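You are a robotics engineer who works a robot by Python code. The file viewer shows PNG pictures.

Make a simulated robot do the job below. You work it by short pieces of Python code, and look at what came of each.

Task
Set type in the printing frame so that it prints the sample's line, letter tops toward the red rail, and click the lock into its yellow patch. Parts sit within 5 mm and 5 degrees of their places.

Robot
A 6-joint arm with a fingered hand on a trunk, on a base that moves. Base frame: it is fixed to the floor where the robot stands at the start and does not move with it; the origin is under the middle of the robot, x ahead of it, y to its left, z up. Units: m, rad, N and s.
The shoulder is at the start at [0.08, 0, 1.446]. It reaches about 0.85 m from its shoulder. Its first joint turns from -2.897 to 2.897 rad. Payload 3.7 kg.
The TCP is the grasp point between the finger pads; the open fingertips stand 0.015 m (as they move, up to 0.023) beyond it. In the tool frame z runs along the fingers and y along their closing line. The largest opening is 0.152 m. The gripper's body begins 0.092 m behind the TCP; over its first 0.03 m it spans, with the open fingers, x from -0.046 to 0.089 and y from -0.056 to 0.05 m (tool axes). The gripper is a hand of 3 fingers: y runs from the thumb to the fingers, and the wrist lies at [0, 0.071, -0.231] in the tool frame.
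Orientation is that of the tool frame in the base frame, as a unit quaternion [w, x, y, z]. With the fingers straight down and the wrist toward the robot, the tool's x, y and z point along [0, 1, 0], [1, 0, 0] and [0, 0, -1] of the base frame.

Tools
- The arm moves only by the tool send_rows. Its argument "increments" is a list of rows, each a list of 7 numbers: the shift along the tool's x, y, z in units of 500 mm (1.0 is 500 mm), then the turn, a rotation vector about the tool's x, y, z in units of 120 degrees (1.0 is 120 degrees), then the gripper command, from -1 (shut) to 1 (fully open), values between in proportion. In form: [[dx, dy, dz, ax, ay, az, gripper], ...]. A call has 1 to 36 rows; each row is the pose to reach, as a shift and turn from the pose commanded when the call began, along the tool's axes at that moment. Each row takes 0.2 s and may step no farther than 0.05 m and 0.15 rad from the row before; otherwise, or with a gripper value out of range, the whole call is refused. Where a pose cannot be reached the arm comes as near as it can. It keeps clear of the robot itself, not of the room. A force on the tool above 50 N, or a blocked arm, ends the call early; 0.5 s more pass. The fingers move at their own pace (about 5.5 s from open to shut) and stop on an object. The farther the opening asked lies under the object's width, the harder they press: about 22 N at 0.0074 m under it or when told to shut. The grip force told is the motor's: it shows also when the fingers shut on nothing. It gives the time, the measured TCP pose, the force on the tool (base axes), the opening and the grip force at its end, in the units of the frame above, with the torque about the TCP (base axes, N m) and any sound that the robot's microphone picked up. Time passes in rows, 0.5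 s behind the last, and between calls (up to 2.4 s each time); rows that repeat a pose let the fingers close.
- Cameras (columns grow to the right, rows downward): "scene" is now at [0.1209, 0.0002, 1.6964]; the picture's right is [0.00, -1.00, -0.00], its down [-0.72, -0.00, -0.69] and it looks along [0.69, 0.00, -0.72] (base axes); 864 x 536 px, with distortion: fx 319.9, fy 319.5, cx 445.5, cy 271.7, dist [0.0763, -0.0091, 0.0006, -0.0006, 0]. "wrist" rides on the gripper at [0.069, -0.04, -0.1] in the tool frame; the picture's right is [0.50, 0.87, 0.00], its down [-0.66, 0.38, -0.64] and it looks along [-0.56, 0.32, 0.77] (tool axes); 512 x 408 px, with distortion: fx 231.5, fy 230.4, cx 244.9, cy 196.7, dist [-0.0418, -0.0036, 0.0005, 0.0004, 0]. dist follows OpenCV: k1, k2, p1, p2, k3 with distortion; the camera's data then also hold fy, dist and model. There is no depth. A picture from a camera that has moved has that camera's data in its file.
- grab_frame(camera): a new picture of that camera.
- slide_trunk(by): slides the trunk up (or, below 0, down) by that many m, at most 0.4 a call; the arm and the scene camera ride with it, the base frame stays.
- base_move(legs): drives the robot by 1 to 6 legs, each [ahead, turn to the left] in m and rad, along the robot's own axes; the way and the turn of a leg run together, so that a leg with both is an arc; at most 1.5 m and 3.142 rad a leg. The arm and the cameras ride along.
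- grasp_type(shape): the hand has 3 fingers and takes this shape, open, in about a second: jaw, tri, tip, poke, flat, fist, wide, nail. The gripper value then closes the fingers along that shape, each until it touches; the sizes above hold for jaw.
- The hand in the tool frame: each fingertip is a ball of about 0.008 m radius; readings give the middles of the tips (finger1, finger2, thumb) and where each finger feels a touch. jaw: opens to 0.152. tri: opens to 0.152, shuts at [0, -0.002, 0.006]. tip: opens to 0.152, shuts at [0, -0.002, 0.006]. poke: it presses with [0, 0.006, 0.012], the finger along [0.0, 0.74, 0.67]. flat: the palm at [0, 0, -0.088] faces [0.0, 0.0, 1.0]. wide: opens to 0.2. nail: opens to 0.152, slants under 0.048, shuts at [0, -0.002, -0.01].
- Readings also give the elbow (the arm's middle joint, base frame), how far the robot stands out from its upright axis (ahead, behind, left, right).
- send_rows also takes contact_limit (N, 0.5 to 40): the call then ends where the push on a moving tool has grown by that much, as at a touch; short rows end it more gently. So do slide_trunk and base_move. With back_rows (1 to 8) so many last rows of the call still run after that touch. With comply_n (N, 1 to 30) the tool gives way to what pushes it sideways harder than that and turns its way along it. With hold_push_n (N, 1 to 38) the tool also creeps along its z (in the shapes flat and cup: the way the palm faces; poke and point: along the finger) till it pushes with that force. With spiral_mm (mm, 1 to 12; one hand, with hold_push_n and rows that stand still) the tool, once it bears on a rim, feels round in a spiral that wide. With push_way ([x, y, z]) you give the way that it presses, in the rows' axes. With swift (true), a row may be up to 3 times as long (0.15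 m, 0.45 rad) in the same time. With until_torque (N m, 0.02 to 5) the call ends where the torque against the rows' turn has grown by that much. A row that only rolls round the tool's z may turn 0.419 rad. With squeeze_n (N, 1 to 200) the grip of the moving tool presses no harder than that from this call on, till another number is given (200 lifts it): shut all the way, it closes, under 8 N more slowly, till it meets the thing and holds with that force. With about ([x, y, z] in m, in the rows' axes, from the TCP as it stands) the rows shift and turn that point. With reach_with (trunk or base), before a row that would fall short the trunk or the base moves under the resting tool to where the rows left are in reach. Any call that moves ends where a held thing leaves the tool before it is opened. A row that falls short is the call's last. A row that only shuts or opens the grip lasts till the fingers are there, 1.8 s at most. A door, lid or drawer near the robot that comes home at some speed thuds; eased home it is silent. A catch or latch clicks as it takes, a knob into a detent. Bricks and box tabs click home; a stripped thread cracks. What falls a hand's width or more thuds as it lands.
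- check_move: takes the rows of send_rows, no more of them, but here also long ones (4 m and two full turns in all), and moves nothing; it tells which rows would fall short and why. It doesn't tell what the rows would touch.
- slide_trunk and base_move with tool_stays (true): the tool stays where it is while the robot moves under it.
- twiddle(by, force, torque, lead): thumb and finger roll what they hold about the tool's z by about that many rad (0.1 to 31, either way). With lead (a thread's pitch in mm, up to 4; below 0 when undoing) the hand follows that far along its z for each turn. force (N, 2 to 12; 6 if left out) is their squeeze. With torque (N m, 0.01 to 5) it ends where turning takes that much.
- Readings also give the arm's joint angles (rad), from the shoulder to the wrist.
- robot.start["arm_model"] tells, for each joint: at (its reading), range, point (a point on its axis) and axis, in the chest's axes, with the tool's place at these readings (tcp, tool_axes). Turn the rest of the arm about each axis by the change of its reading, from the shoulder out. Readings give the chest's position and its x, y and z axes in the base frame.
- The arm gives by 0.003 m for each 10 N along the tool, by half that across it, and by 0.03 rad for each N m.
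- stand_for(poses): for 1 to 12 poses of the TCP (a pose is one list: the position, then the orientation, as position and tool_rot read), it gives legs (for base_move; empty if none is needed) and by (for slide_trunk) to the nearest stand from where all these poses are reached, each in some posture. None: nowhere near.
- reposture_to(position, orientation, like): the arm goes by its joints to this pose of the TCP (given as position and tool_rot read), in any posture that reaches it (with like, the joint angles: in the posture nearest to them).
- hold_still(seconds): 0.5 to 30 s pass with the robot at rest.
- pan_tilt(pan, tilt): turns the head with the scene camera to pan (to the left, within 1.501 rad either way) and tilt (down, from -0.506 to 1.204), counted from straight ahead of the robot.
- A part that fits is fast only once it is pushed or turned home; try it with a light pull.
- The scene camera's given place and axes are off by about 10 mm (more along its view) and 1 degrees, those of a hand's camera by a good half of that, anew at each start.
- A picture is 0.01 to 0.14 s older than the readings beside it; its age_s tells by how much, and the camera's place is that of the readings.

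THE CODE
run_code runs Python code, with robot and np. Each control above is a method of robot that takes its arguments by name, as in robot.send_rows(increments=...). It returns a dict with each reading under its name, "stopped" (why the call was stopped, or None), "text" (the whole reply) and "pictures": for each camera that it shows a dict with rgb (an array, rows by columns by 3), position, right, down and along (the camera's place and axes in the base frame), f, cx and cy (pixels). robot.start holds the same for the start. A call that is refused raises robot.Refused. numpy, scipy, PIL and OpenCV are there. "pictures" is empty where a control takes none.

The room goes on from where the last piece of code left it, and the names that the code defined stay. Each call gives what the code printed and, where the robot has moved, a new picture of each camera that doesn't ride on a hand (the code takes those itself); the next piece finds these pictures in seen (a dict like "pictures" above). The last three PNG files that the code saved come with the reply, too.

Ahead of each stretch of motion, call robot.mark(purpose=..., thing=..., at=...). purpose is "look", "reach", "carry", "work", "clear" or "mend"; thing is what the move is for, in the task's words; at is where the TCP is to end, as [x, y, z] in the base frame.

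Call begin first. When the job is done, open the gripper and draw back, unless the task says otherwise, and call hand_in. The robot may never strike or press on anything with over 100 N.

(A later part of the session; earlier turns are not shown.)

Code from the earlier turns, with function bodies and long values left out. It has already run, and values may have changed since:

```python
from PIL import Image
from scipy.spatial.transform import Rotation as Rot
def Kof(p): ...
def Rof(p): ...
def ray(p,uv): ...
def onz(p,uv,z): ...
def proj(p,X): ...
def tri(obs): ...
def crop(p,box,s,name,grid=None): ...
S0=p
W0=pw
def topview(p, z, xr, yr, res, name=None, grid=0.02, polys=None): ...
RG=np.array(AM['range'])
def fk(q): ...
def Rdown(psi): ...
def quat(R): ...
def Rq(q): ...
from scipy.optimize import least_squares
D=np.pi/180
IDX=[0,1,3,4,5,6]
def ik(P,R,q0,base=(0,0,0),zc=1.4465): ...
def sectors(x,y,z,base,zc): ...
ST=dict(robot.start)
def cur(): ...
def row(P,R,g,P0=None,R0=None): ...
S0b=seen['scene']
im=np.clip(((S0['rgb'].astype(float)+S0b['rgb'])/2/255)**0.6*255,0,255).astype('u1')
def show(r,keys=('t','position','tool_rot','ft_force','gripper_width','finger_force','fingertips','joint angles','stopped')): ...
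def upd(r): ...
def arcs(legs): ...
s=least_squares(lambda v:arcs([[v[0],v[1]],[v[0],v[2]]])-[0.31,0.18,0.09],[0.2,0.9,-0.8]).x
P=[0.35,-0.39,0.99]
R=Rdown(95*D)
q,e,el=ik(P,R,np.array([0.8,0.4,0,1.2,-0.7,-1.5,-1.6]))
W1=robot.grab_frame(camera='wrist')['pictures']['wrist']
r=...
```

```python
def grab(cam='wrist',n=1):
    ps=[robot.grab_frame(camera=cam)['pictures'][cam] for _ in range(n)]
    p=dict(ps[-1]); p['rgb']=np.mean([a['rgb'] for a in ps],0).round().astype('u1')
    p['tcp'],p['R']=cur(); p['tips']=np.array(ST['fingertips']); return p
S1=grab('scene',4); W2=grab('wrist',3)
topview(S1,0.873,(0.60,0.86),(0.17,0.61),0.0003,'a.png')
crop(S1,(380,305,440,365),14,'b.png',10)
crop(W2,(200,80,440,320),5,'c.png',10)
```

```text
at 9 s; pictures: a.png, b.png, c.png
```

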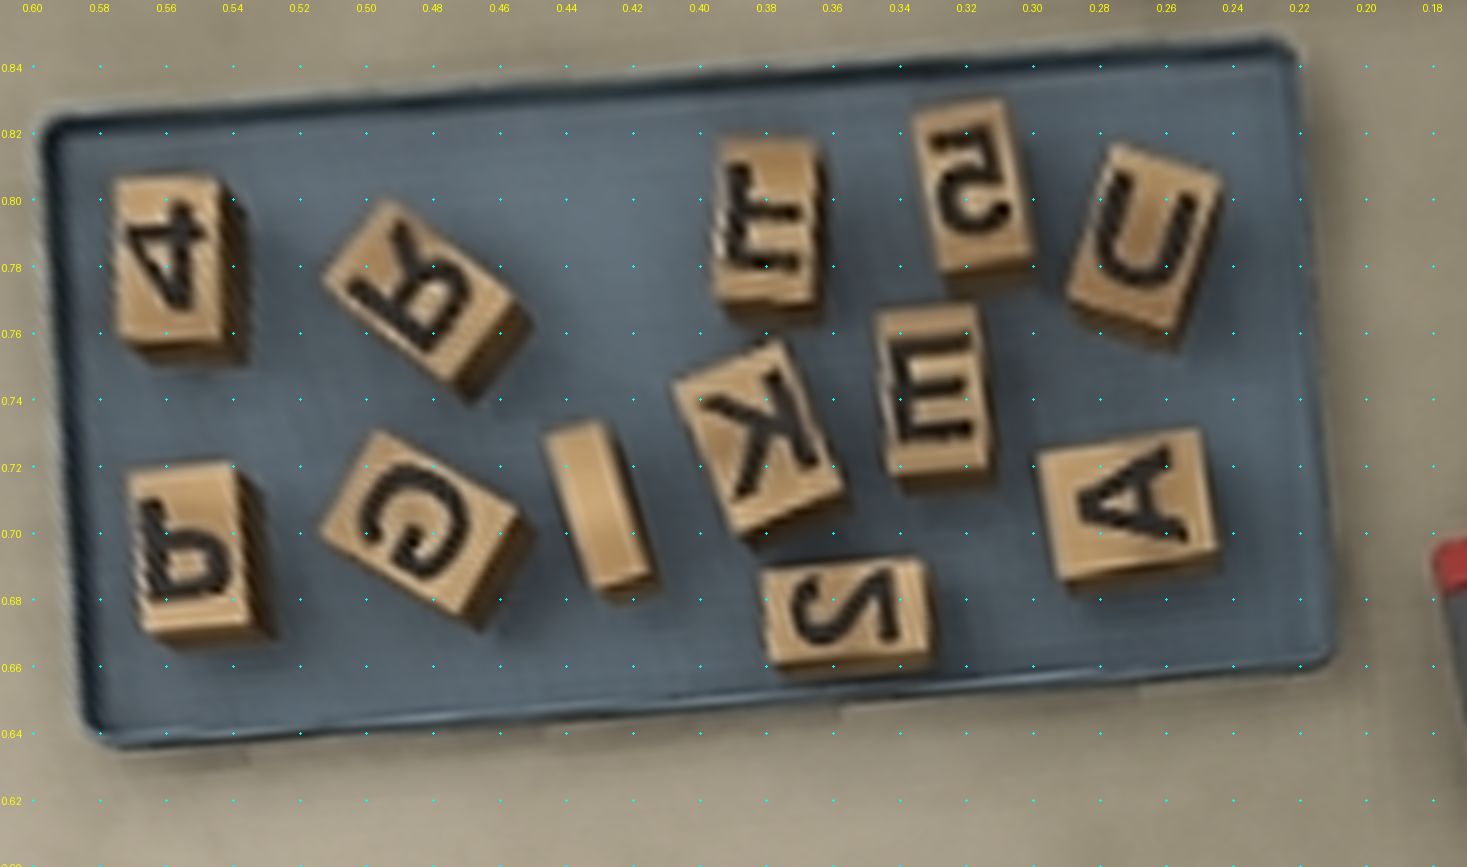

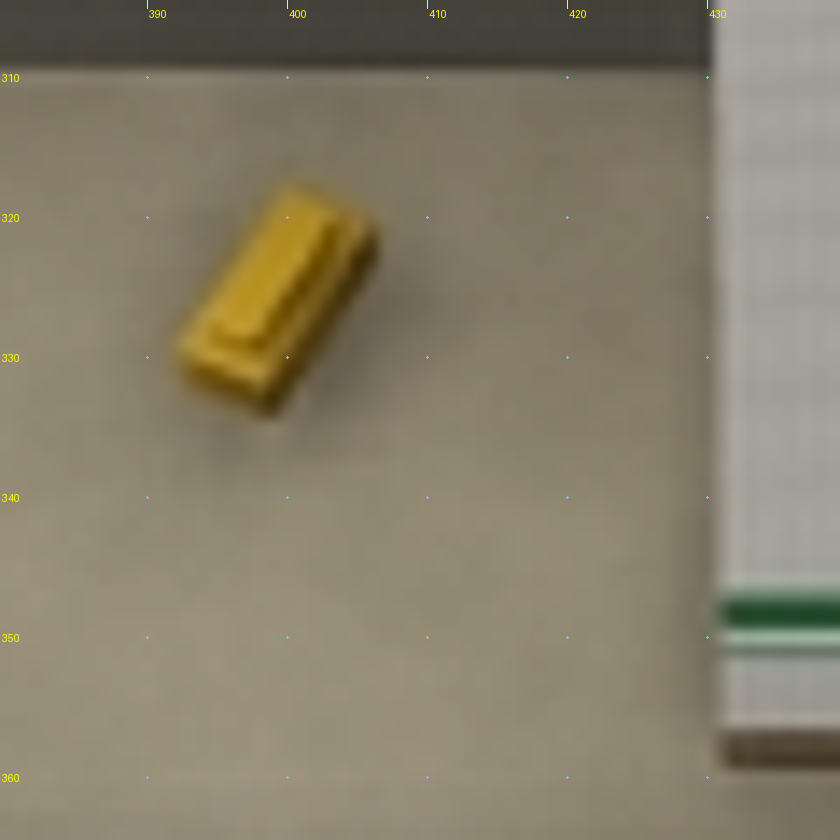

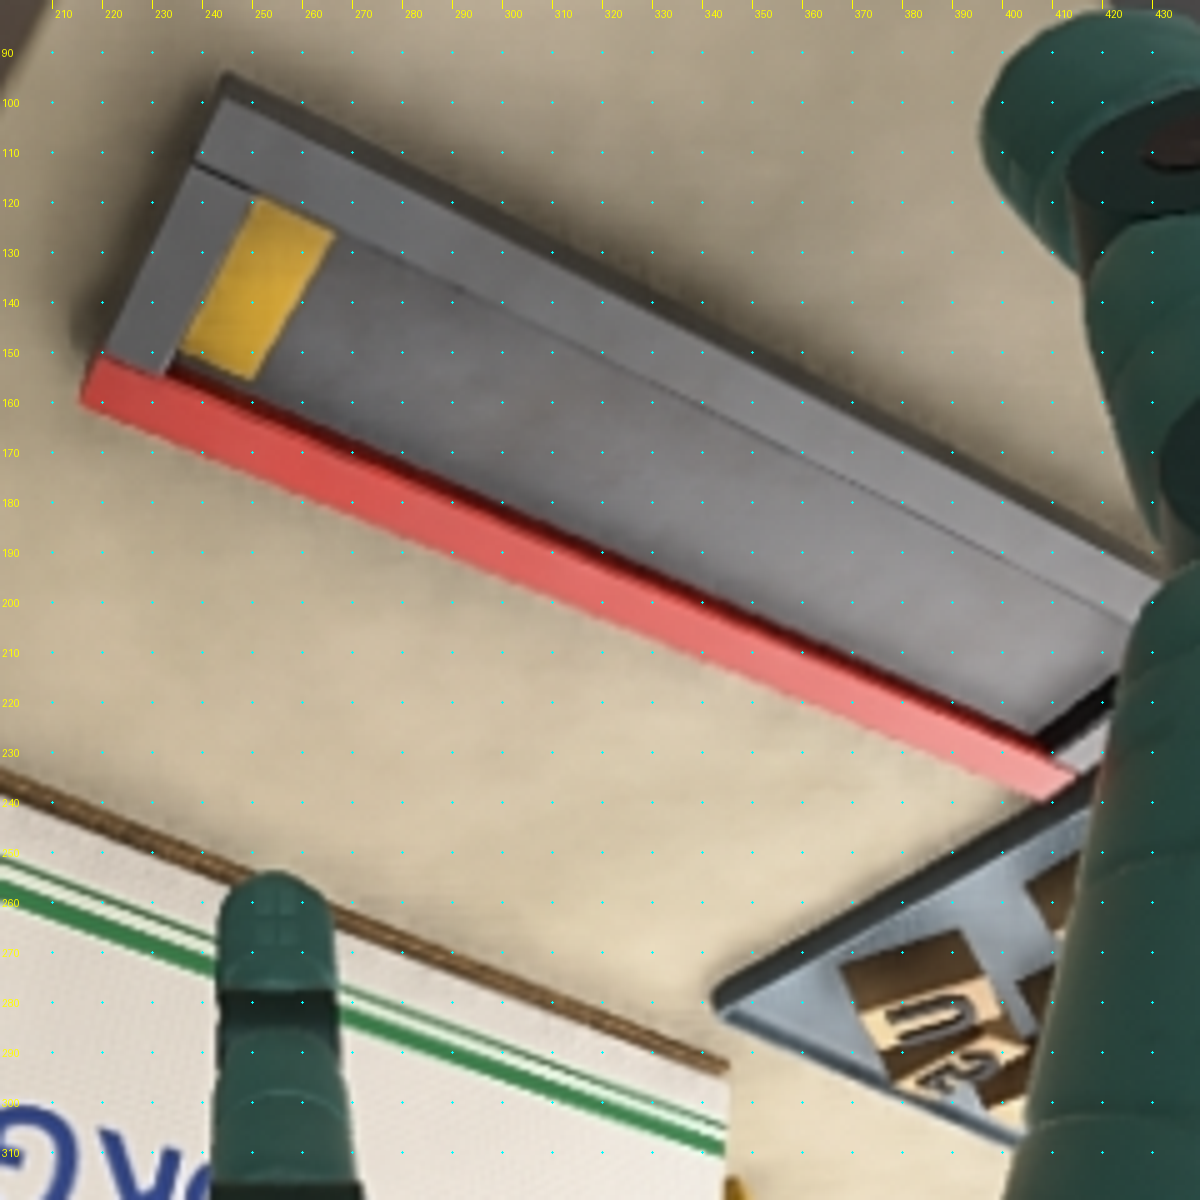

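```python
from scipy.interpolate import PchipInterpolator
def gv(w): return float(np.clip(-1+2*w/0.152,-1,1))
def Rpose(psi,lx=0,ly=0):
    # yaw psi (deg), then a lean given as a base-frame rotation vector (deg)
    return Rot.from_rotvec([lx*D,ly*D,0]).as_matrix()@Rdown(psi*D)
def vec_of(P,R,near=None):
    z=R[:,2]; ax=np.cross([0,0,-1],z); n=np.linalg.norm(ax); rv=ax/n*np.arctan2(n,-z[2]) if n>1e-9 else np.zeros(3)
    y=(Rot.from_rotvec(-rv).as_matrix()@R)[:,1]; ps=np.arctan2(y[1],y[0])/D
    if near is not None: ps+=360*np.round((near-ps)/360)
    return np.r_[P,ps,rv[:2]/D]
def plan(wps,vmax=0.044,wmax=0.135,nmin=3,psi0=None,ramp=2.0):
    P0,R0=cur(); V=np.array([vec_of(P0,R0,wps[0][3] if psi0 is None else psi0)]+[np.r_[w,np.zeros(6-len(w))] for w in wps],float)
    def cost(a,b): return max(np.linalg.norm(a[:3]-b[:3])/vmax,Rot.from_matrix(Rpose(*a[3:]).T@Rpose(*b[3:])).magnitude()/wmax)
    seg=[max(np.linalg.norm(V[i+1,:3]-V[i,:3])/vmax,np.linalg.norm(V[i+1,3:]-V[i,3:])*D/wmax,1e-3)**0.7 for i in range(len(V)-1)]
    u=np.r_[0,np.cumsum(seg)]; sp=PchipInterpolator(u,V); uu=np.linspace(0,u[-1],400); VV=sp(uu)
    c=np.r_[0,np.cumsum([cost(VV[i],VV[i+1])+1e-9 for i in range(399)])]
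    n=max(nmin,int(np.ceil(c[-1])))
    while True:
        k=np.arange(n)+0.5; v=np.minimum(1,np.minimum(k,n-k)/ramp)
        if v.sum()>=c[-1]: break
        n+=1
    return sp(np.interp(np.cumsum(v)/v.sum()*c[-1],c,uu))
def basepose():
    c=ST['chest position'];a=ST['chest axes'][0]; return (c[0],c[1],np.arctan2(a[1],a[0])),c[2]
def ikcheck(V,q=None):
    q=np.array(ST['joint angles']) if q is None else q; b,zc=basepose(); es=[];qs=[]
    for v in V:
        q,e,el=ik(v[:3],Rpose(*v[3:]),q,b,zc); es.append(e);qs.append(q)
    qs=np.array(qs); m=np.minimum(qs-RG[:,0],RG[:,1]-qs)[:,IDX].min(0)
    return max(es),m,qs
LOG=[]
def send(V,w,**kw):
    ws=np.broadcast_to(w,(len(V),))
    for i in range(0,len(V),36):
        rows=[[float(a) for a in row(v[:3],Rpose(*v[3:]),gv(g))] for v,g in zip(V[i:i+36],ws[i:i+36])]
        r=upd(robot.send_rows(increments=rows,**kw)); LOG.append(r['text'])
        if r['stopped']: break
    e=vec_of(*cur(),V[-1][3])-V[-1]
    print('t',r['t'],'pos',r['position'],'err mm/deg',(e*[1e3,1e3,1e3,1,1,1]).round(1),'F',r['ft_force'],'w',r['gripper_width'],'ff',r['finger_force'],'stop',r['stopped'])
    return r
def go(wps,w,pk={},**kw):
    V=plan(wps,**pk); e,m,qs=ikcheck(V)
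    assert e<2e-3,(e,m)
    return send(V,w,**kw)
robot.mark(purpose='reach',thing='type U',at=[0.787,0.262,0.875])
r=go([[0.68,0.08,0.965,100]],0.068);print(r['text'])
W3=grab('wrist',3);crop(W3,(0,0,512,408),3,'a.png',20)
r=go([[0.765,0.245,0.95,85]],0.068);print(r['text'])
W4=grab('wrist',3);crop(W4,(0,0,512,408),3,'b.png',20)
```

```text
t 10.8 pos [0.6793, 0.0789, 0.9624] err mm/deg [-0.7 -1.1 -2.6  0.2  0.  -0.2] F [0.2, 0.9, 0.7] w 0.067 ff 0.2 stop None
t: 10.8
position: [0.6793, 0.0789, 0.9624]
tool_rot: [0.002, -0.089, 0.996, 0.0]
ft_force: [0.2, 0.9, 0.7]
torque: [0.01, 0.03, 0.02]
gripper_width: 0.067
finger_force: 0.2
shape: jaw
fingertips: [[0.0361, 0.0213, 0.0074], [-0.036, 0.0213, 0.0071], [0.0005, -0.0432, 0.0065]]
joint angles: [0.246, -0.014, 0.0, 2.059, -0.665, -1.74, -2.115]
elbow: [0.422, 0.1836, 1.1046]
joints allow a turn about the tool's z of: [0.349, -0.873]
trunk travel left (down, up): [-0.806, 0.034]
robot x, y, heading: [0.3098, 0.182, 0.096]
stands out: [0.426, 0.268, 0.304, 0.304]
chest position: [0.3107, 0.1813, 1.4456]
chest axes: [[0.9951, 0.0994, 0.0], [-0.0994, 0.9951, 0.0001], [0.0, -0.0001, 1.0]]
head pan, tilt: [0.005, 0.806]
Traceback (most recent call last):
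  File "code11", line 49, in <module>
    r=go([[0.765,0.245,0.95,85]],0.068);print(r['text'])
  File "code11", line 44, in go
    assert e<2e-3,(e,m)
           ^^^^^^
AssertionError: (np.float64(0.015777214297728437), array([2.6472, 1.1485, 0.5177, 2.1   , 0.    , 0.9205]))
at 11 s; pictures: scene, a.png
```

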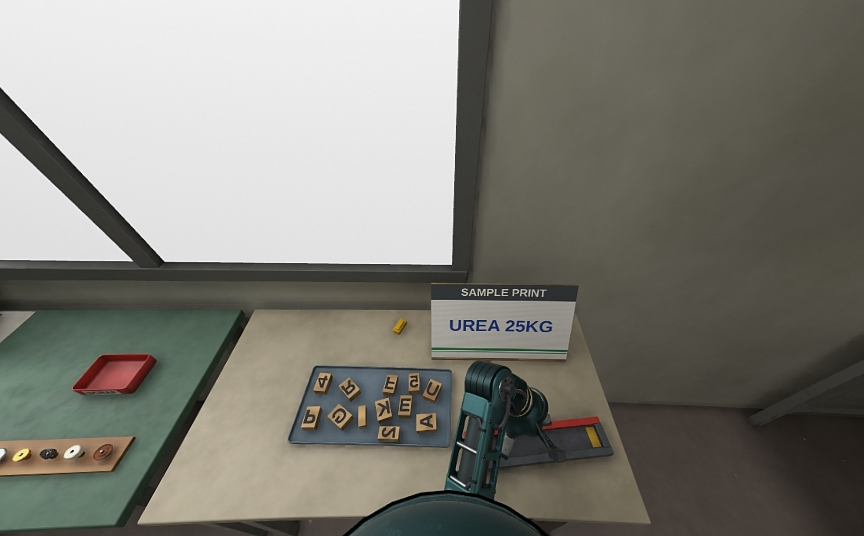

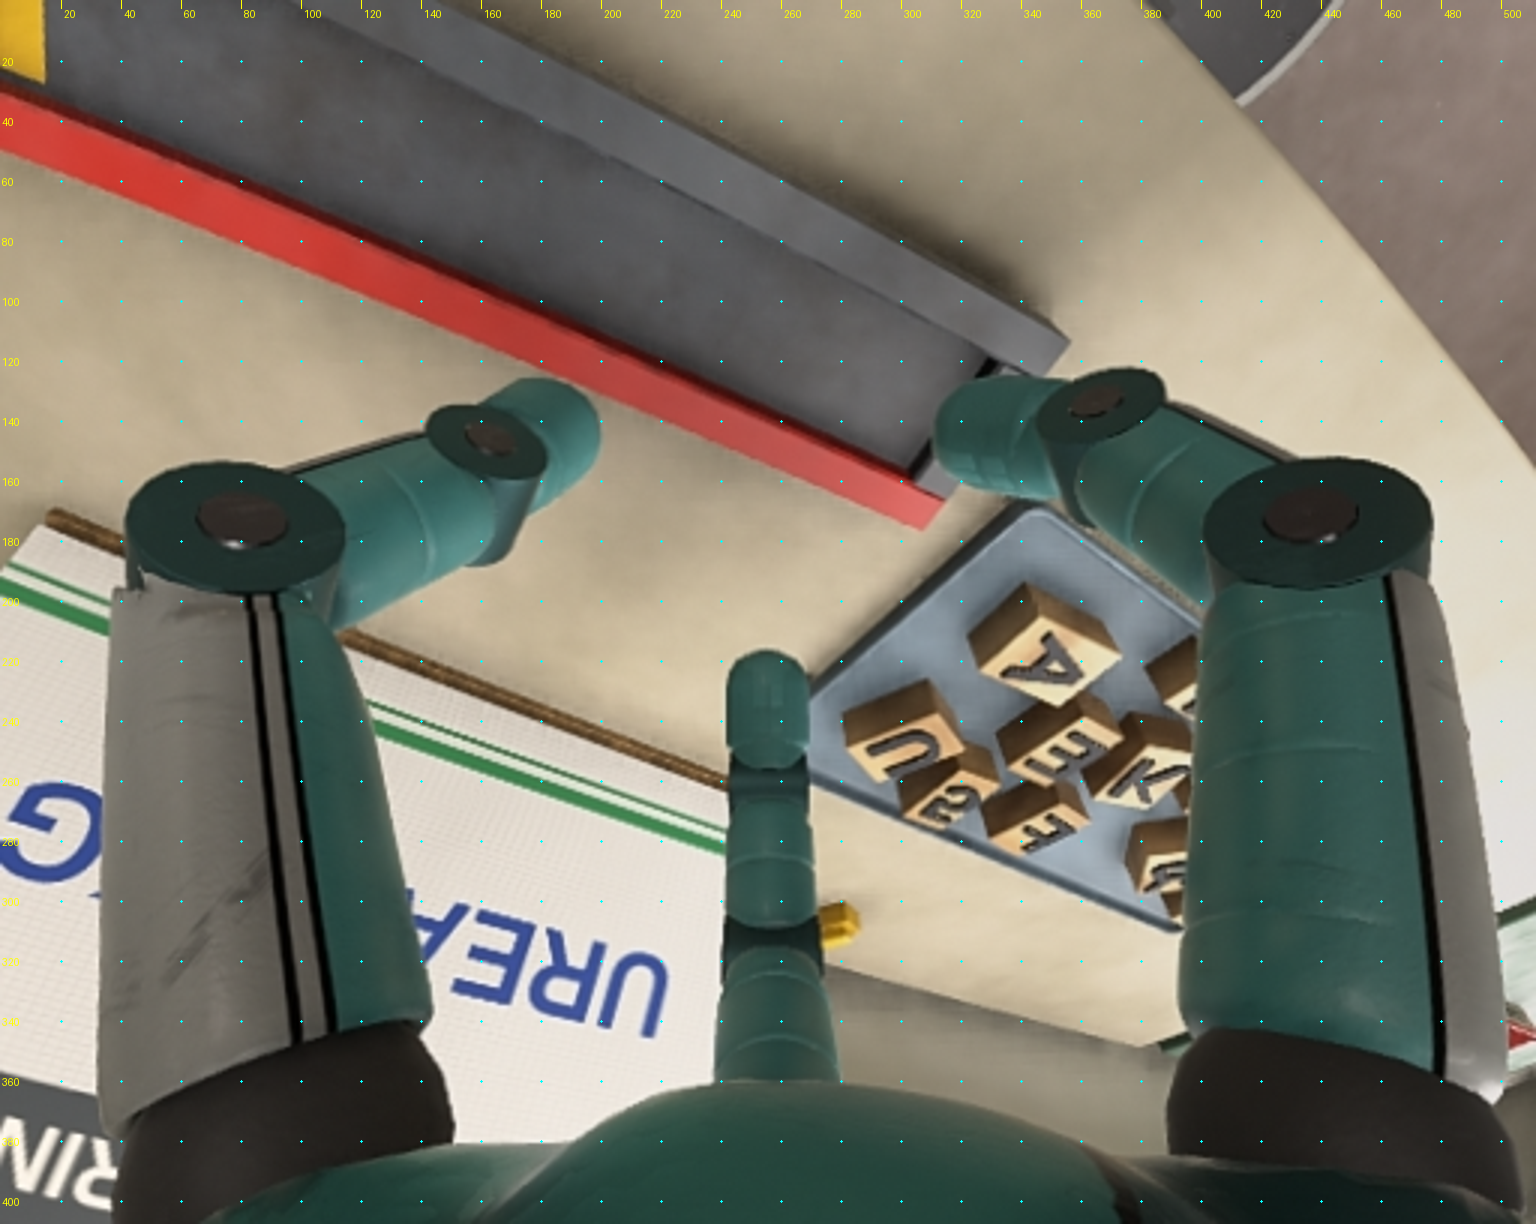

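```python
S2=grab('scene',4)
crop(W3,(260,100,400,290),7,'a.png',10)
crop(S1,(370,360,500,480),10,'b.png',10)
crop(S2,(560,400,660,536),8,'c.png',10)
def tray_(p,uv):
    o,d=ray(p,uv); return p['R'].T@(o-p['tcp']),p['R'].T@d
for n,uv,hw in (('thumb pip',(80,172.5),0.012),('thumb dip',(162.5,145.5),0.010)):
    o,d=tray_(W3,uv); print(n,o+d*(hw-o[0])/d[0])
nrm=np.array([0.5,-0.866,0]);rad=np.array([0.866,0.5,0])
for n,uv,hw in (('f1 pip',(436,170.5),0.012),('f1 dip',(365,133),0.010)):
    o,d=tray_(W3,uv); X=o+d*(hw-o@nrm)/(d@nrm);print(n,X@rad,X[2])
print(proj(W3,W3['tcp']+W3['tips']@W3['R'].T)); print(proj(W2,W2['tcp']+W2['tips']@W2['R'].T))
for p in (W2,W3): print(p['R'].T@(p['position']-p['tcp']), (p['R'].T@Rof(p)).T)
```

```text
thumb pip [ 0.012  -0.0611 -0.0466]
thumb dip [ 0.01   -0.0457 -0.0126]
f1 pip 0.06622743700622116 -0.04958162818591424
f1 dip 0.06002371158144115 -0.015869050398573156
[[315.6517 146.2148]
 [245.5633 228.553 ]
 [171.8216 144.7445]]
[[401.5507 109.7713]
 [245.5225 266.409 ]
 [ 89.6635 110.7933]]
[ 0.0676 -0.0397 -0.1001] [[ 0.5014  0.8652 -0.0018]
 [-0.6622  0.3824 -0.6444]
 [-0.5568  0.3243  0.7647]]
[ 0.0665 -0.0385 -0.1003] [[ 0.4995  0.8663 -0.0014]
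 [-0.6642  0.382  -0.6426]
 [-0.5561  0.3219  0.7662]]
at 11 s; pictures: a.png, b.png, c.png
```

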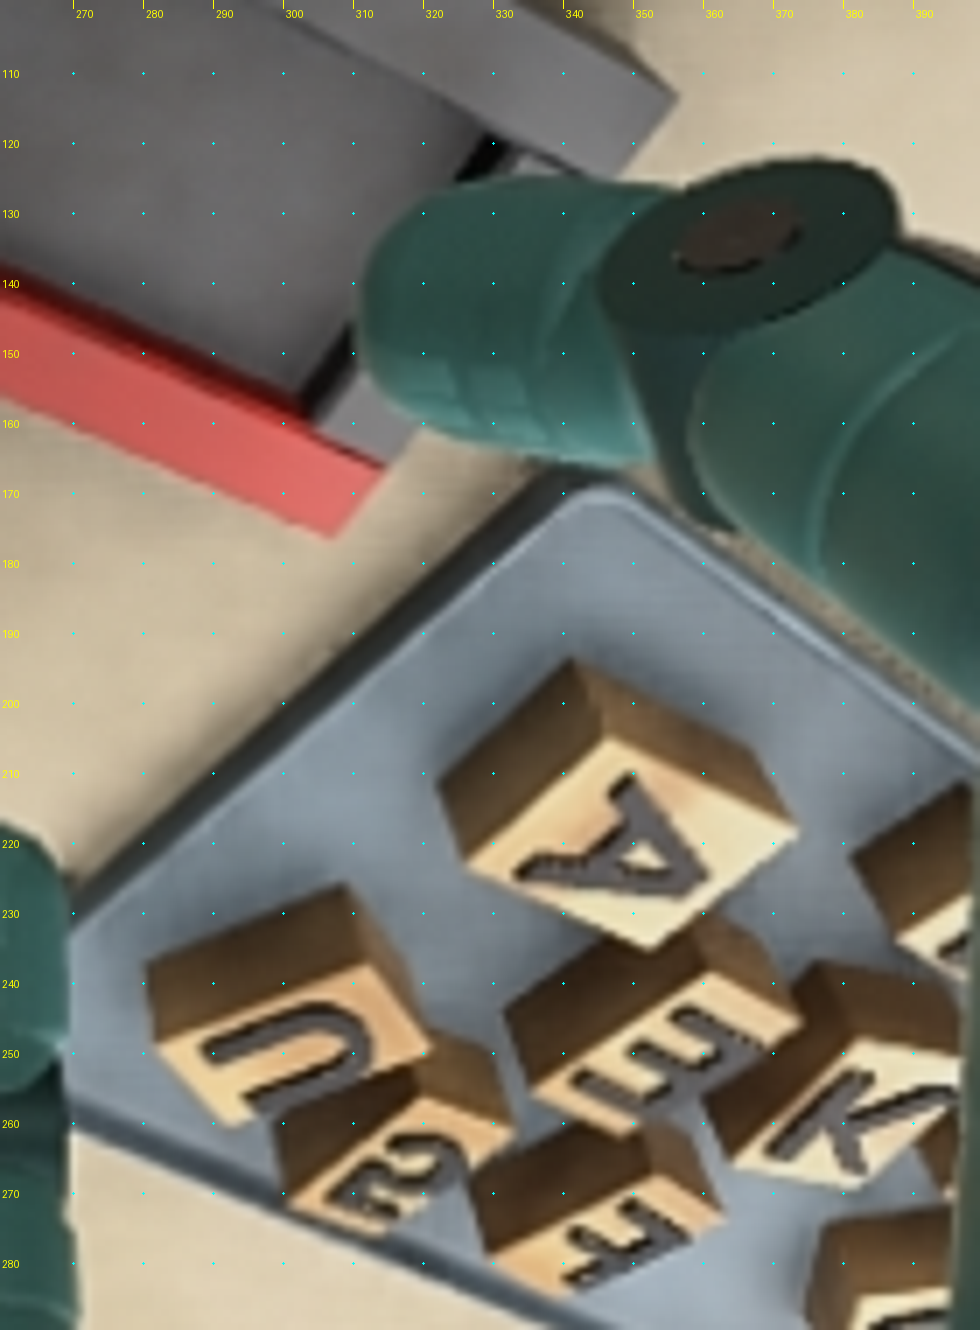

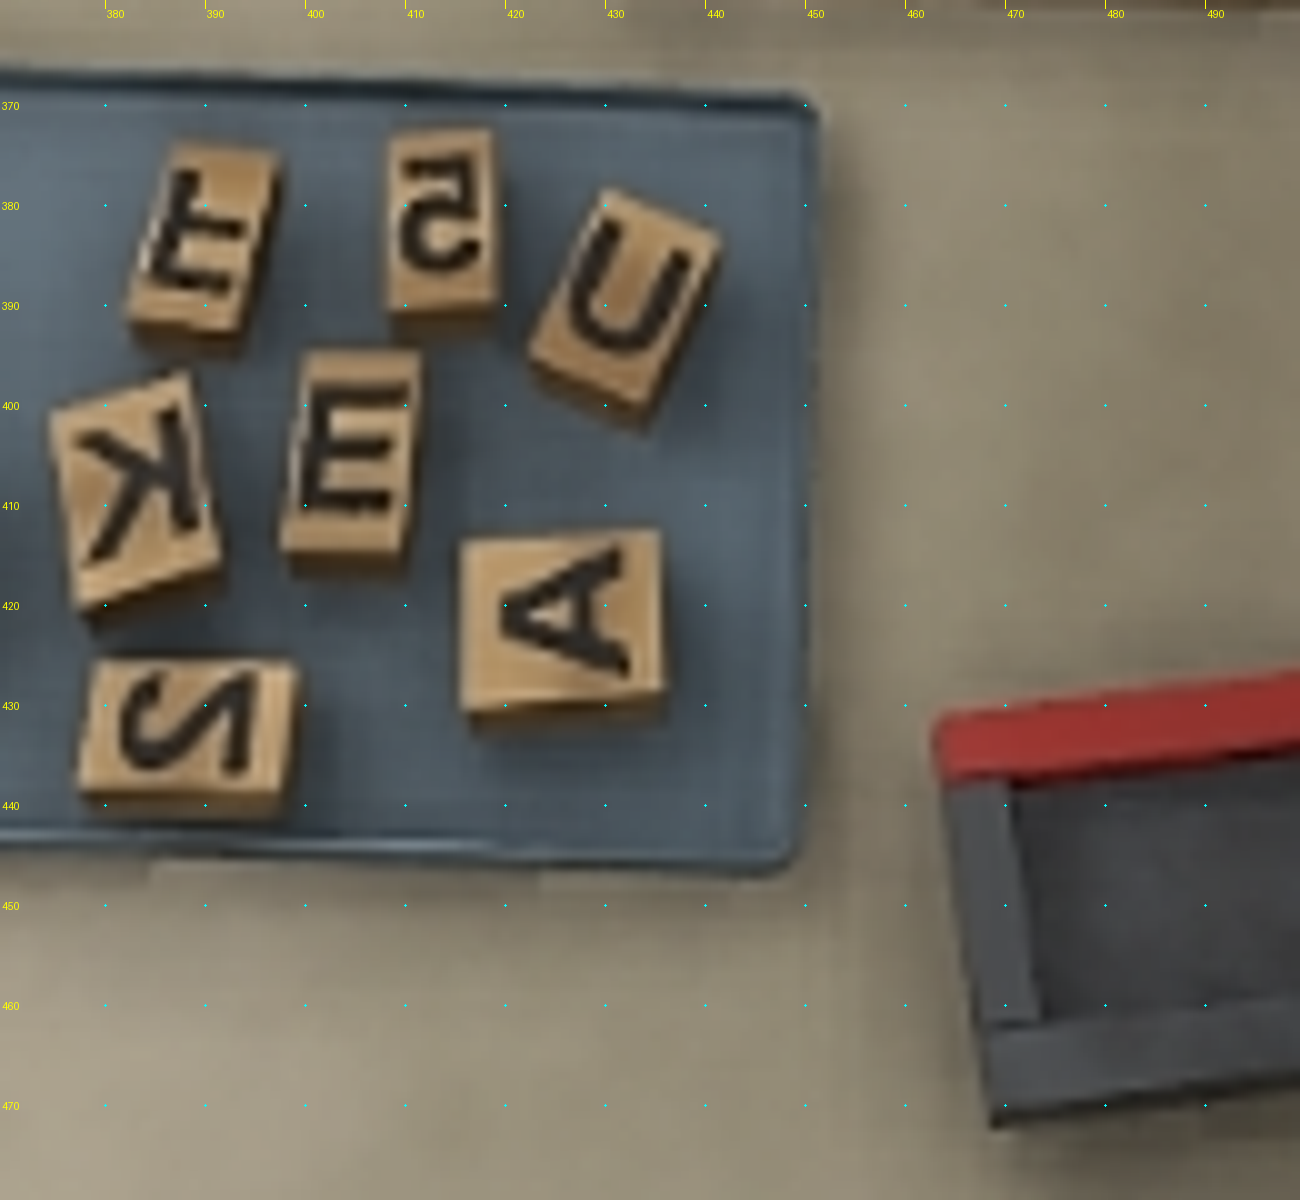

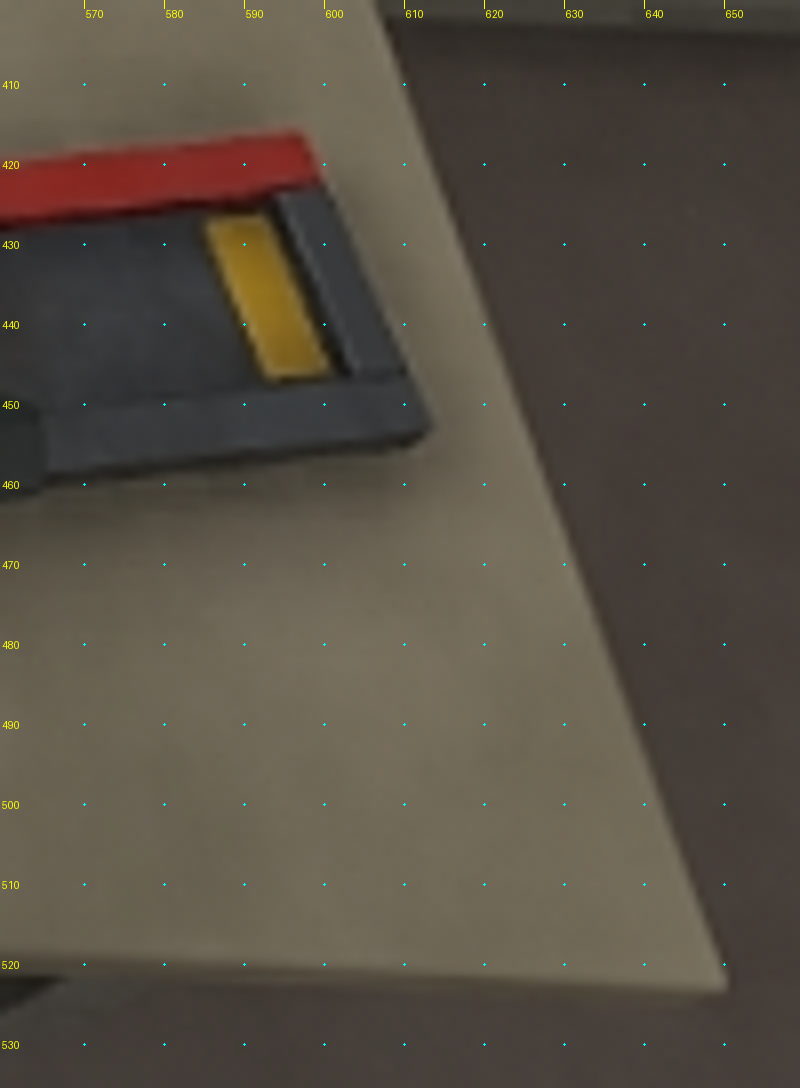

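```python
CT=np.array([0.069,-0.04,-0.1])
al=-CT*[1,1,0.96];al=np.array([-0.5567,0.3214,0.766]);rt=np.array([0.5,0.866,0]);al-=rt*(al@rt);al/=np.linalg.norm(al);rt/=np.linalg.norm(rt)
RCT=np.stack([rt,np.cross(al,rt),al],1)
def toolof(p):
    R=Rof(p)@RCT.T; return np.array(p['position'])-R@CT,R
for p,q,c,h in ((W0,[0.637, 1.351, 0.0, 0.04, -0.424, -1.951, -0.682],[0.0002,-0.0003,1.4465],0),(W1,[0.885, 0.389, 0.0, 1.613, -0.37, -1.405, -2.595],[0,-0.0003,1.4463],0),(W2,[0.883, 0.389, 0.0, 1.611, -0.374, -1.41, -2.594],[0.3109, 0.1808, 1.4458],0.0994),(W3,ST['joint angles'],ST['chest position'],0.0996)):
    a,b,_=fk(np.array(q));Rb=Rot.from_euler('z',h).as_matrix()
    print(vec_of(*toolof(p)),vec_of(Rb@a+c,Rb@b))
print('cmd',W2['R'].T@(np.array([0.68,0.08,0.965])-W2['tcp']),'cam',toolof(W2)[1].T@(toolof(W3)[0]-toolof(W2)[0]),'read',W2['R'].T@(W3['tcp']-W2['tcp']))

def corr(p,e):
    R=Rof(p);q=dict(p);q['position']=np.array(p['position'])+R@e[:3];R2=R@Rot.from_rotvec(e[3:]).as_matrix()
    q['right'],q['down'],q['along']=R2.T;return q
def box2(x,y,a,L,w):
    t=np.array([np.cos(a*D),np.sin(a*D)]);l=np.array([-t[1],t[0]]);c=np.array([x,y])
    return dict(TL=c+t*L/2+l*w/2,TR=c+t*L/2-l*w/2,BR=c-t*L/2-l*w/2,BL=c-t*L/2+l*w/2)
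M0=dict(ew=np.zeros(6),es=np.zeros(6),fr=np.array([0.69,0.0,12.8]),fd=np.array([0.078,0.334,0.05,0.304]),fz=np.array([0.845,0.851,0.861]),bz=np.array([0.848,0.87]),L=np.array([0.048]),
  U=np.array([0.787,0.267,-18,0.034]),A=np.array([0.709,0.271,99,0.038]),E=np.array([0.742,0.33,185,0.03]),K=np.array([0.728,0.382,24,0.035]),five=np.array([0.804,0.318,10,0.028]),F=np.array([0.794,0.38,178,0.03]),two=np.array([0.677,0.356,94,0.029]),tc=np.array([0.58,-0.22]))
def pt(M,k):
    o,c,lv=k
    if o=='tc': return np.r_[M['tc'],M['fz'][0]]
    if o=='fo': return np.r_[box2(*M['fr'],*M['fd'][:2])[c],M['fz'][lv]]
    if o=='fi': return np.r_[box2(*M['fr'],*M['fd'][2:])[c],M['fz'][lv]]
    b=M[o];return np.r_[box2(*b[:3],M['L'][0],b[3])[c],M['bz'][lv]]
c3=lambda x,y:(260+x/7-.5,100+y/7-.5); c1=lambda x,y:(370+x/10-.5,360+y/10-.5); c2=lambda x,y:(560+x/8-.5,400+y/8-.5); cw2=lambda x,y:(200+x/5-.5,80+y/5-.5)
OBS=[(W3,'ew',{('fo','BL',2):c3(680,97),('fo','TL',2):c3(333,541),('fi','TL',1):c3(297,407),('fi','TL',2):c3(314,430),
 ('A','BL',0):c3(571,657),('A','BL',1):c3(611,739),('A','BR',0):c3(438,782),('A','BR',1):c3(464,864),('A','TR',1):c3(650,951),('A','TL',1):c3(799,832),('A','TL',0):c3(752,751),
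 ('U','TR',0):c3(145,962),('U','TR',1):c3(155,1045),('U','BR',0):c3(346,882),('U','BR',1):c3(368,964),('U','BL',1):c3(432,1048),('U','TL',1):c3(226,1128),
 ('E','BL',0):c3(503,1010),('E','BL',1):c3(531,1089),('E','TL',1):c3(711,971),('E','TR',1):c3(805,1023),('E','BR',1):c3(622,1137),
 ('K','TR',1):c3(731,1166),('K','BR',1):c3(860,1038),('K','TL',1):c3(858,1192),('five','BL',1):c3(517,1135),('five','BR',1):c3(428,1096),('five','TR',1):c3(289,1204),('F','TR',1):c3(727,1217),('F','TL',1):c3(658,1175),('F','BL',1):c3(489,1255)}),
 (W2,'ew',{('fo','BR',0):cw2(225,71),('fo','BR',2):cw2(225,95),('fo','TR',2):cw2(79,401),('fo','TL',2):cw2(1046,802),('fi','TR',2):cw2(163,377),('fi','TL',1):cw2(1033,736),('fi','BR',2):cw2(250,194),
 ('U','TR',0):cw2(839,964),('U','BR',0):cw2(958,928),('U','TR',1):cw2(858,1012),('U','BR',1):cw2(981,974)}),
 (W0,'ew',{('tc',0,0):(361.5,29.5),('fo','TR',2):(500,67.8),('fo','BR',2):(457.3,46),('fo','BR',0):(447.8,43.8)}),
 (S0,'es',{('tc',0,0):(524.7,362.8),('fo','TR',2):(495.5,304.6),('fo','BR',2):(503.8,325),('fo','BR',0):(503.3,328.3),('fo','TL',2):(230+817/5-.5,190+668/5-.5),('fo','BL',0):(230+834/5-.5,190+796/5-.5)}),
 (S1,'es',{('fo','TL',2):c1(931,716),('fo','BL',2):c1(987,1111),('fi','BL',2):c1(1044,1021),('fi','TL',2):c1(1006,778),
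 ('A','TR',1):c1(460,540),('A','BR',1):c1(660,529),('A','BL',1):c1(666,690),('A','TL',1):c1(461,710),('U','TL',1):c1(606,187),('U','TR',1):c1(722,236),('U','BR',1):c1(644,403),('U','BL',1):c1(528,352),
 ('E','BR',1):c1(303,351),('E','BL',1):c1(422,351),('E','TL',1):c1(401,552),('E','TR',1):c1(279,549),('K','TL',1):c1(48,412),('K','TR',1):c1(188,370),('K','BR',1):c1(221,563),('K','BL',1):c1(78,610),
 ('five','TL',1):c1(387,134),('five','TR',1):c1(494,128),('five','BR',1):c1(497,302),('five','BL',1):c1(387,310),('two','TR',1):c1(95,659),('two','BR',1):c1(298,663),('two','BL',1):c1(281,792),('two','TL',1):c1(77,789),('F','BR',1):c1(171,143),('F','BL',1):c1(279,153),('F','TL',1):c1(237,333),('F','TR',1):c1(124,320)}),
 (S2,'es',{('tc',0,0):c2(729,988),('fo','TR',2):c2(302,131),('fo','BR',2):c2(433,425),('fi','TR',2):c2(273,191),('fi','BR',2):c2(355,376)})]
TIPOBS=[(W3['tips'],[(330,143.5),(255.2,229.8),(180.5,144.5)]),(W2['tips'][1:2],[(254.5,264.8)])]
def tipproj(tips,e):
    p=dict(W3);p['position']=CT;p['right'],p['down'],p['along']=RCT.T;return proj(corr(p,e),tips)
def pack(M,keys): return np.concatenate([M[k] for k in keys])
def unpack(x,M,keys):
    N=dict(M);i=0
    for k in keys: n=len(M[k]);N[k]=x[i:i+n];i+=n
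    return N
keys=list(M0)
def res(x):
    M=unpack(x,M0,keys);r=[]
    for p,e,ob in OBS:
        r.append((proj(corr(p,M[e]),[pt(M,k) for k in ob])-np.array(list(ob.values()))).ravel()/0.5)
    for t,uv in TIPOBS: r.append((tipproj(t,M['ew'])-uv).ravel()/1.2)
    r.append(M['ew']/[.005,.005,.007,.01,.01,.01]);r.append(M['es']/[.01,.01,.015,.017,.017,.017])
    return np.concatenate(r)
s=least_squares(res,pack(M0,keys),loss='soft_l1',x_scale='jac');M=unpack(s.x,M0,keys)
sd=unpack(np.sqrt(np.diag(np.linalg.inv(s.jac.T@s.jac))),M0,keys)
for k in keys: print(k,M[k],sd[k])
print(np.sqrt(np.mean(s.fun**2)),s.fun.round(1))
```

```text
[ 0.4852 -0.3519  1.0933  0.045  -0.0525  0.0159] [ 0.4855 -0.3523  1.0945  0.0079  0.0029 -0.0361]
[ 0.3513 -0.39    0.9897 95.2119  0.1648 -0.3589] [ 0.3501 -0.3909  0.9907 95.1372  0.0493 -0.3576]
[  0.6997  -0.1704   0.9916 100.7609   0.2809  -0.1224] [  0.6972  -0.172    0.9895 100.712    0.2441  -0.0009]
[  0.6814   0.0809   0.9626 100.1799   0.0699  -0.1616] [  0.6788   0.0795   0.9615 100.1865   0.0734   0.0086]
cmd [-0.0283  0.2503  0.0268] cam [-0.0289  0.2502  0.0301] read [-0.0274  0.2494  0.0294]
ew [-0.0033  0.004   0.0047  0.0121 -0.0158  0.0081] [0.0007 0.0006 0.0013 0.003  0.0027 0.0017]
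es [-0.0077 -0.0107 -0.0044 -0.0171 -0.0047 -0.0204] [0.0053 0.0053 0.0026 0.0053 0.0049 0.0031]
fr [ 0.702   0.0031 13.9232] [0.0007 0.0006 0.0854]
fd [0.0828 0.3479 0.0513 0.317 ] [0.0006 0.0008 0.0007 0.0009]
fz [0.8189 0.8301 0.8391] [0.0023 0.0022 0.002 ]
bz [0.8204 0.8433] [0.0022 0.0021]
L [0.0495] [0.0003]
U [  0.793    0.2739 -16.6626   0.0345] [0.0012 0.001  0.7187 0.0009]
A [  0.7101   0.2777 100.0867   0.0385] [0.0009 0.0011 0.5435 0.0006]
E [  0.7436   0.3393 185.4644   0.0313] [0.0011 0.0012 0.7891 0.0008]
K [ 0.7278  0.3935 24.0744  0.0362] [0.0011 0.0014 0.892  0.001 ]
five [ 0.8076  0.328  10.3095  0.0284] [0.0013 0.0012 1.1965 0.0012]
F [  0.7948   0.3916 179.9856   0.0305] [0.0013 0.0013 1.1106 0.0011]
two [ 0.6745  0.3651 95.7608  0.029 ] [0.0011 0.0014 1.1684 0.0011]
tc [ 0.5867 -0.2281] [0.001  0.0007]
0.6399138021483416 [-0.1  0.2  0.6 -0.1  1.2 -1.1 -0.6  0.5  0.  -0.  -0.1 -0.9 -0.4  0.7  0.5  0.4  0.  -0.7 -0.1 -0.1 -0.1  0.1 -0.7  1.2 -0.3  0.8 -0.1  0.   0.2 -0.1  0.2
  0.7  0.1 -0.5 -0.4  0.  -0.3  0.6  0.2 -0.3 -0.1 -0.   0.2 -0.1 -0.7 -0.   0.   0.1  0.  -1.3  1.1 -0.6 -0.7  0.2 -0.4  0.4  0.7  0.2  0.1 -0.6 -0.3  1.7
  0.  -0.9 -0.2  0.4  0.3  0.7 -2.1 -1.7 -0.4 -0.1  0.6  0.1  2.6 -0.4 -0.8 -0.3  0.1 -1.4  0.2  0.1  1.5 -0.1  1.2 -0.  -0.2  0.   0.4  0.2 -0.2  0.5  0.7
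 -0.2  0.4  0.   0.7 -0.1 -0.1  0.3 -1.  -0.1 -0.7  0.7  0.5 -0.3  0.9 -0.5  0.1 -0.3 -0.  -0.3  0.9  0.2 -0.7  0.2 -1.   0.5  0.2 -1.1  0.4  0.  -0.2  0.1
  0.1  0.3  0.1 -0.1  0.2  0.3 -0.3  0.8 -0.1 -0.3 -0.1 -0.2  0.2  0.6 -0.4  0.6 -0.4 -0.4 -0.3 -0.6  0.9  0.  -0.3  0.1 -1.   0.2  0.  -0.1  0.6  0.1 -0.4
 -0.1 -0.1 -0.  -0.   0.   0.3 -0.   0.   0.5 -0.1 -0.2  0.3 -0.3  0.4  0.8 -0.8 -0.  -0.6  0.7  0.4 -0.6 -0.3 -0.8 -1.9  0.3 -0.5 -0.2  0.1 -0.6 -0.4  2.5
 -0.7  0.8  0.7  1.2 -1.6  0.8 -0.8 -1.1 -0.3 -1.  -0.3 -1.2]
at 11 s; pictures: none, as the robot has not moved
```

```python
def toolray(uv):
    p=dict(W3);p['position']=CT;p['right'],p['down'],p['along']=RCT.T;return ray(corr(p,M['ew']),uv)
for n,uv,hw in (('thumb pip',(80,172.5),0.011),('pip edge',(115,177),0.0105),('thumb dip',(162.5,145.5),0.0095),('dip edge',(182,152),0.009),('dip edge',(141.5,142),0.009),('base',(92,345),0.011)):
    o,d=toolray(uv); print(n,o+d*(hw-o[0])/d[0])
for n,uv,hw in (('f1 pip',(436,170.5),0.011),('f1 dip',(365,133),0.0095)):
    o,d=toolray(uv); X=o+d*(hw-o@nrm)/(d@nrm);print(n,X@rad,X[2])
topview(corr(S1,M['es']),M['bz'][1],(0.61,0.87),(0.19,0.63),0.0003,'a.png',polys=[list(box2(*M[k][:3],M['L'][0],M[k][3]).values()) for k in 'U A E K five F two'.split()])
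topview(corr(S1,M['es']),0.835,(0.95,1.06),(0.35,0.46),0.00015,'b.png',grid=0.01)
topview(corr(W2,M['ew']),M['fz'][2],(0.60,0.80),(-0.2,0.2),0.0003,'c.png',polys=[list(box2(*M['fr'],*M['fd'][:2]).values()),list(box2(*M['fr'],*M['fd'][2:]).values())])
```

```text
thumb pip [ 0.011  -0.0628 -0.048 ]
pip edge [ 0.0105 -0.055  -0.044 ]
thumb dip [ 0.0095 -0.0486 -0.0161]
dip edge [ 0.009  -0.0408 -0.0137]
dip edge [ 0.009  -0.0557 -0.0191]
base [ 0.011  -0.0416 -0.0859]
f1 pip 0.06097827596876669 -0.04719165271598023
f1 dip 0.05469545612738745 -0.013162189596185175
at 11 s; pictures: a.png, b.png, c.png
```

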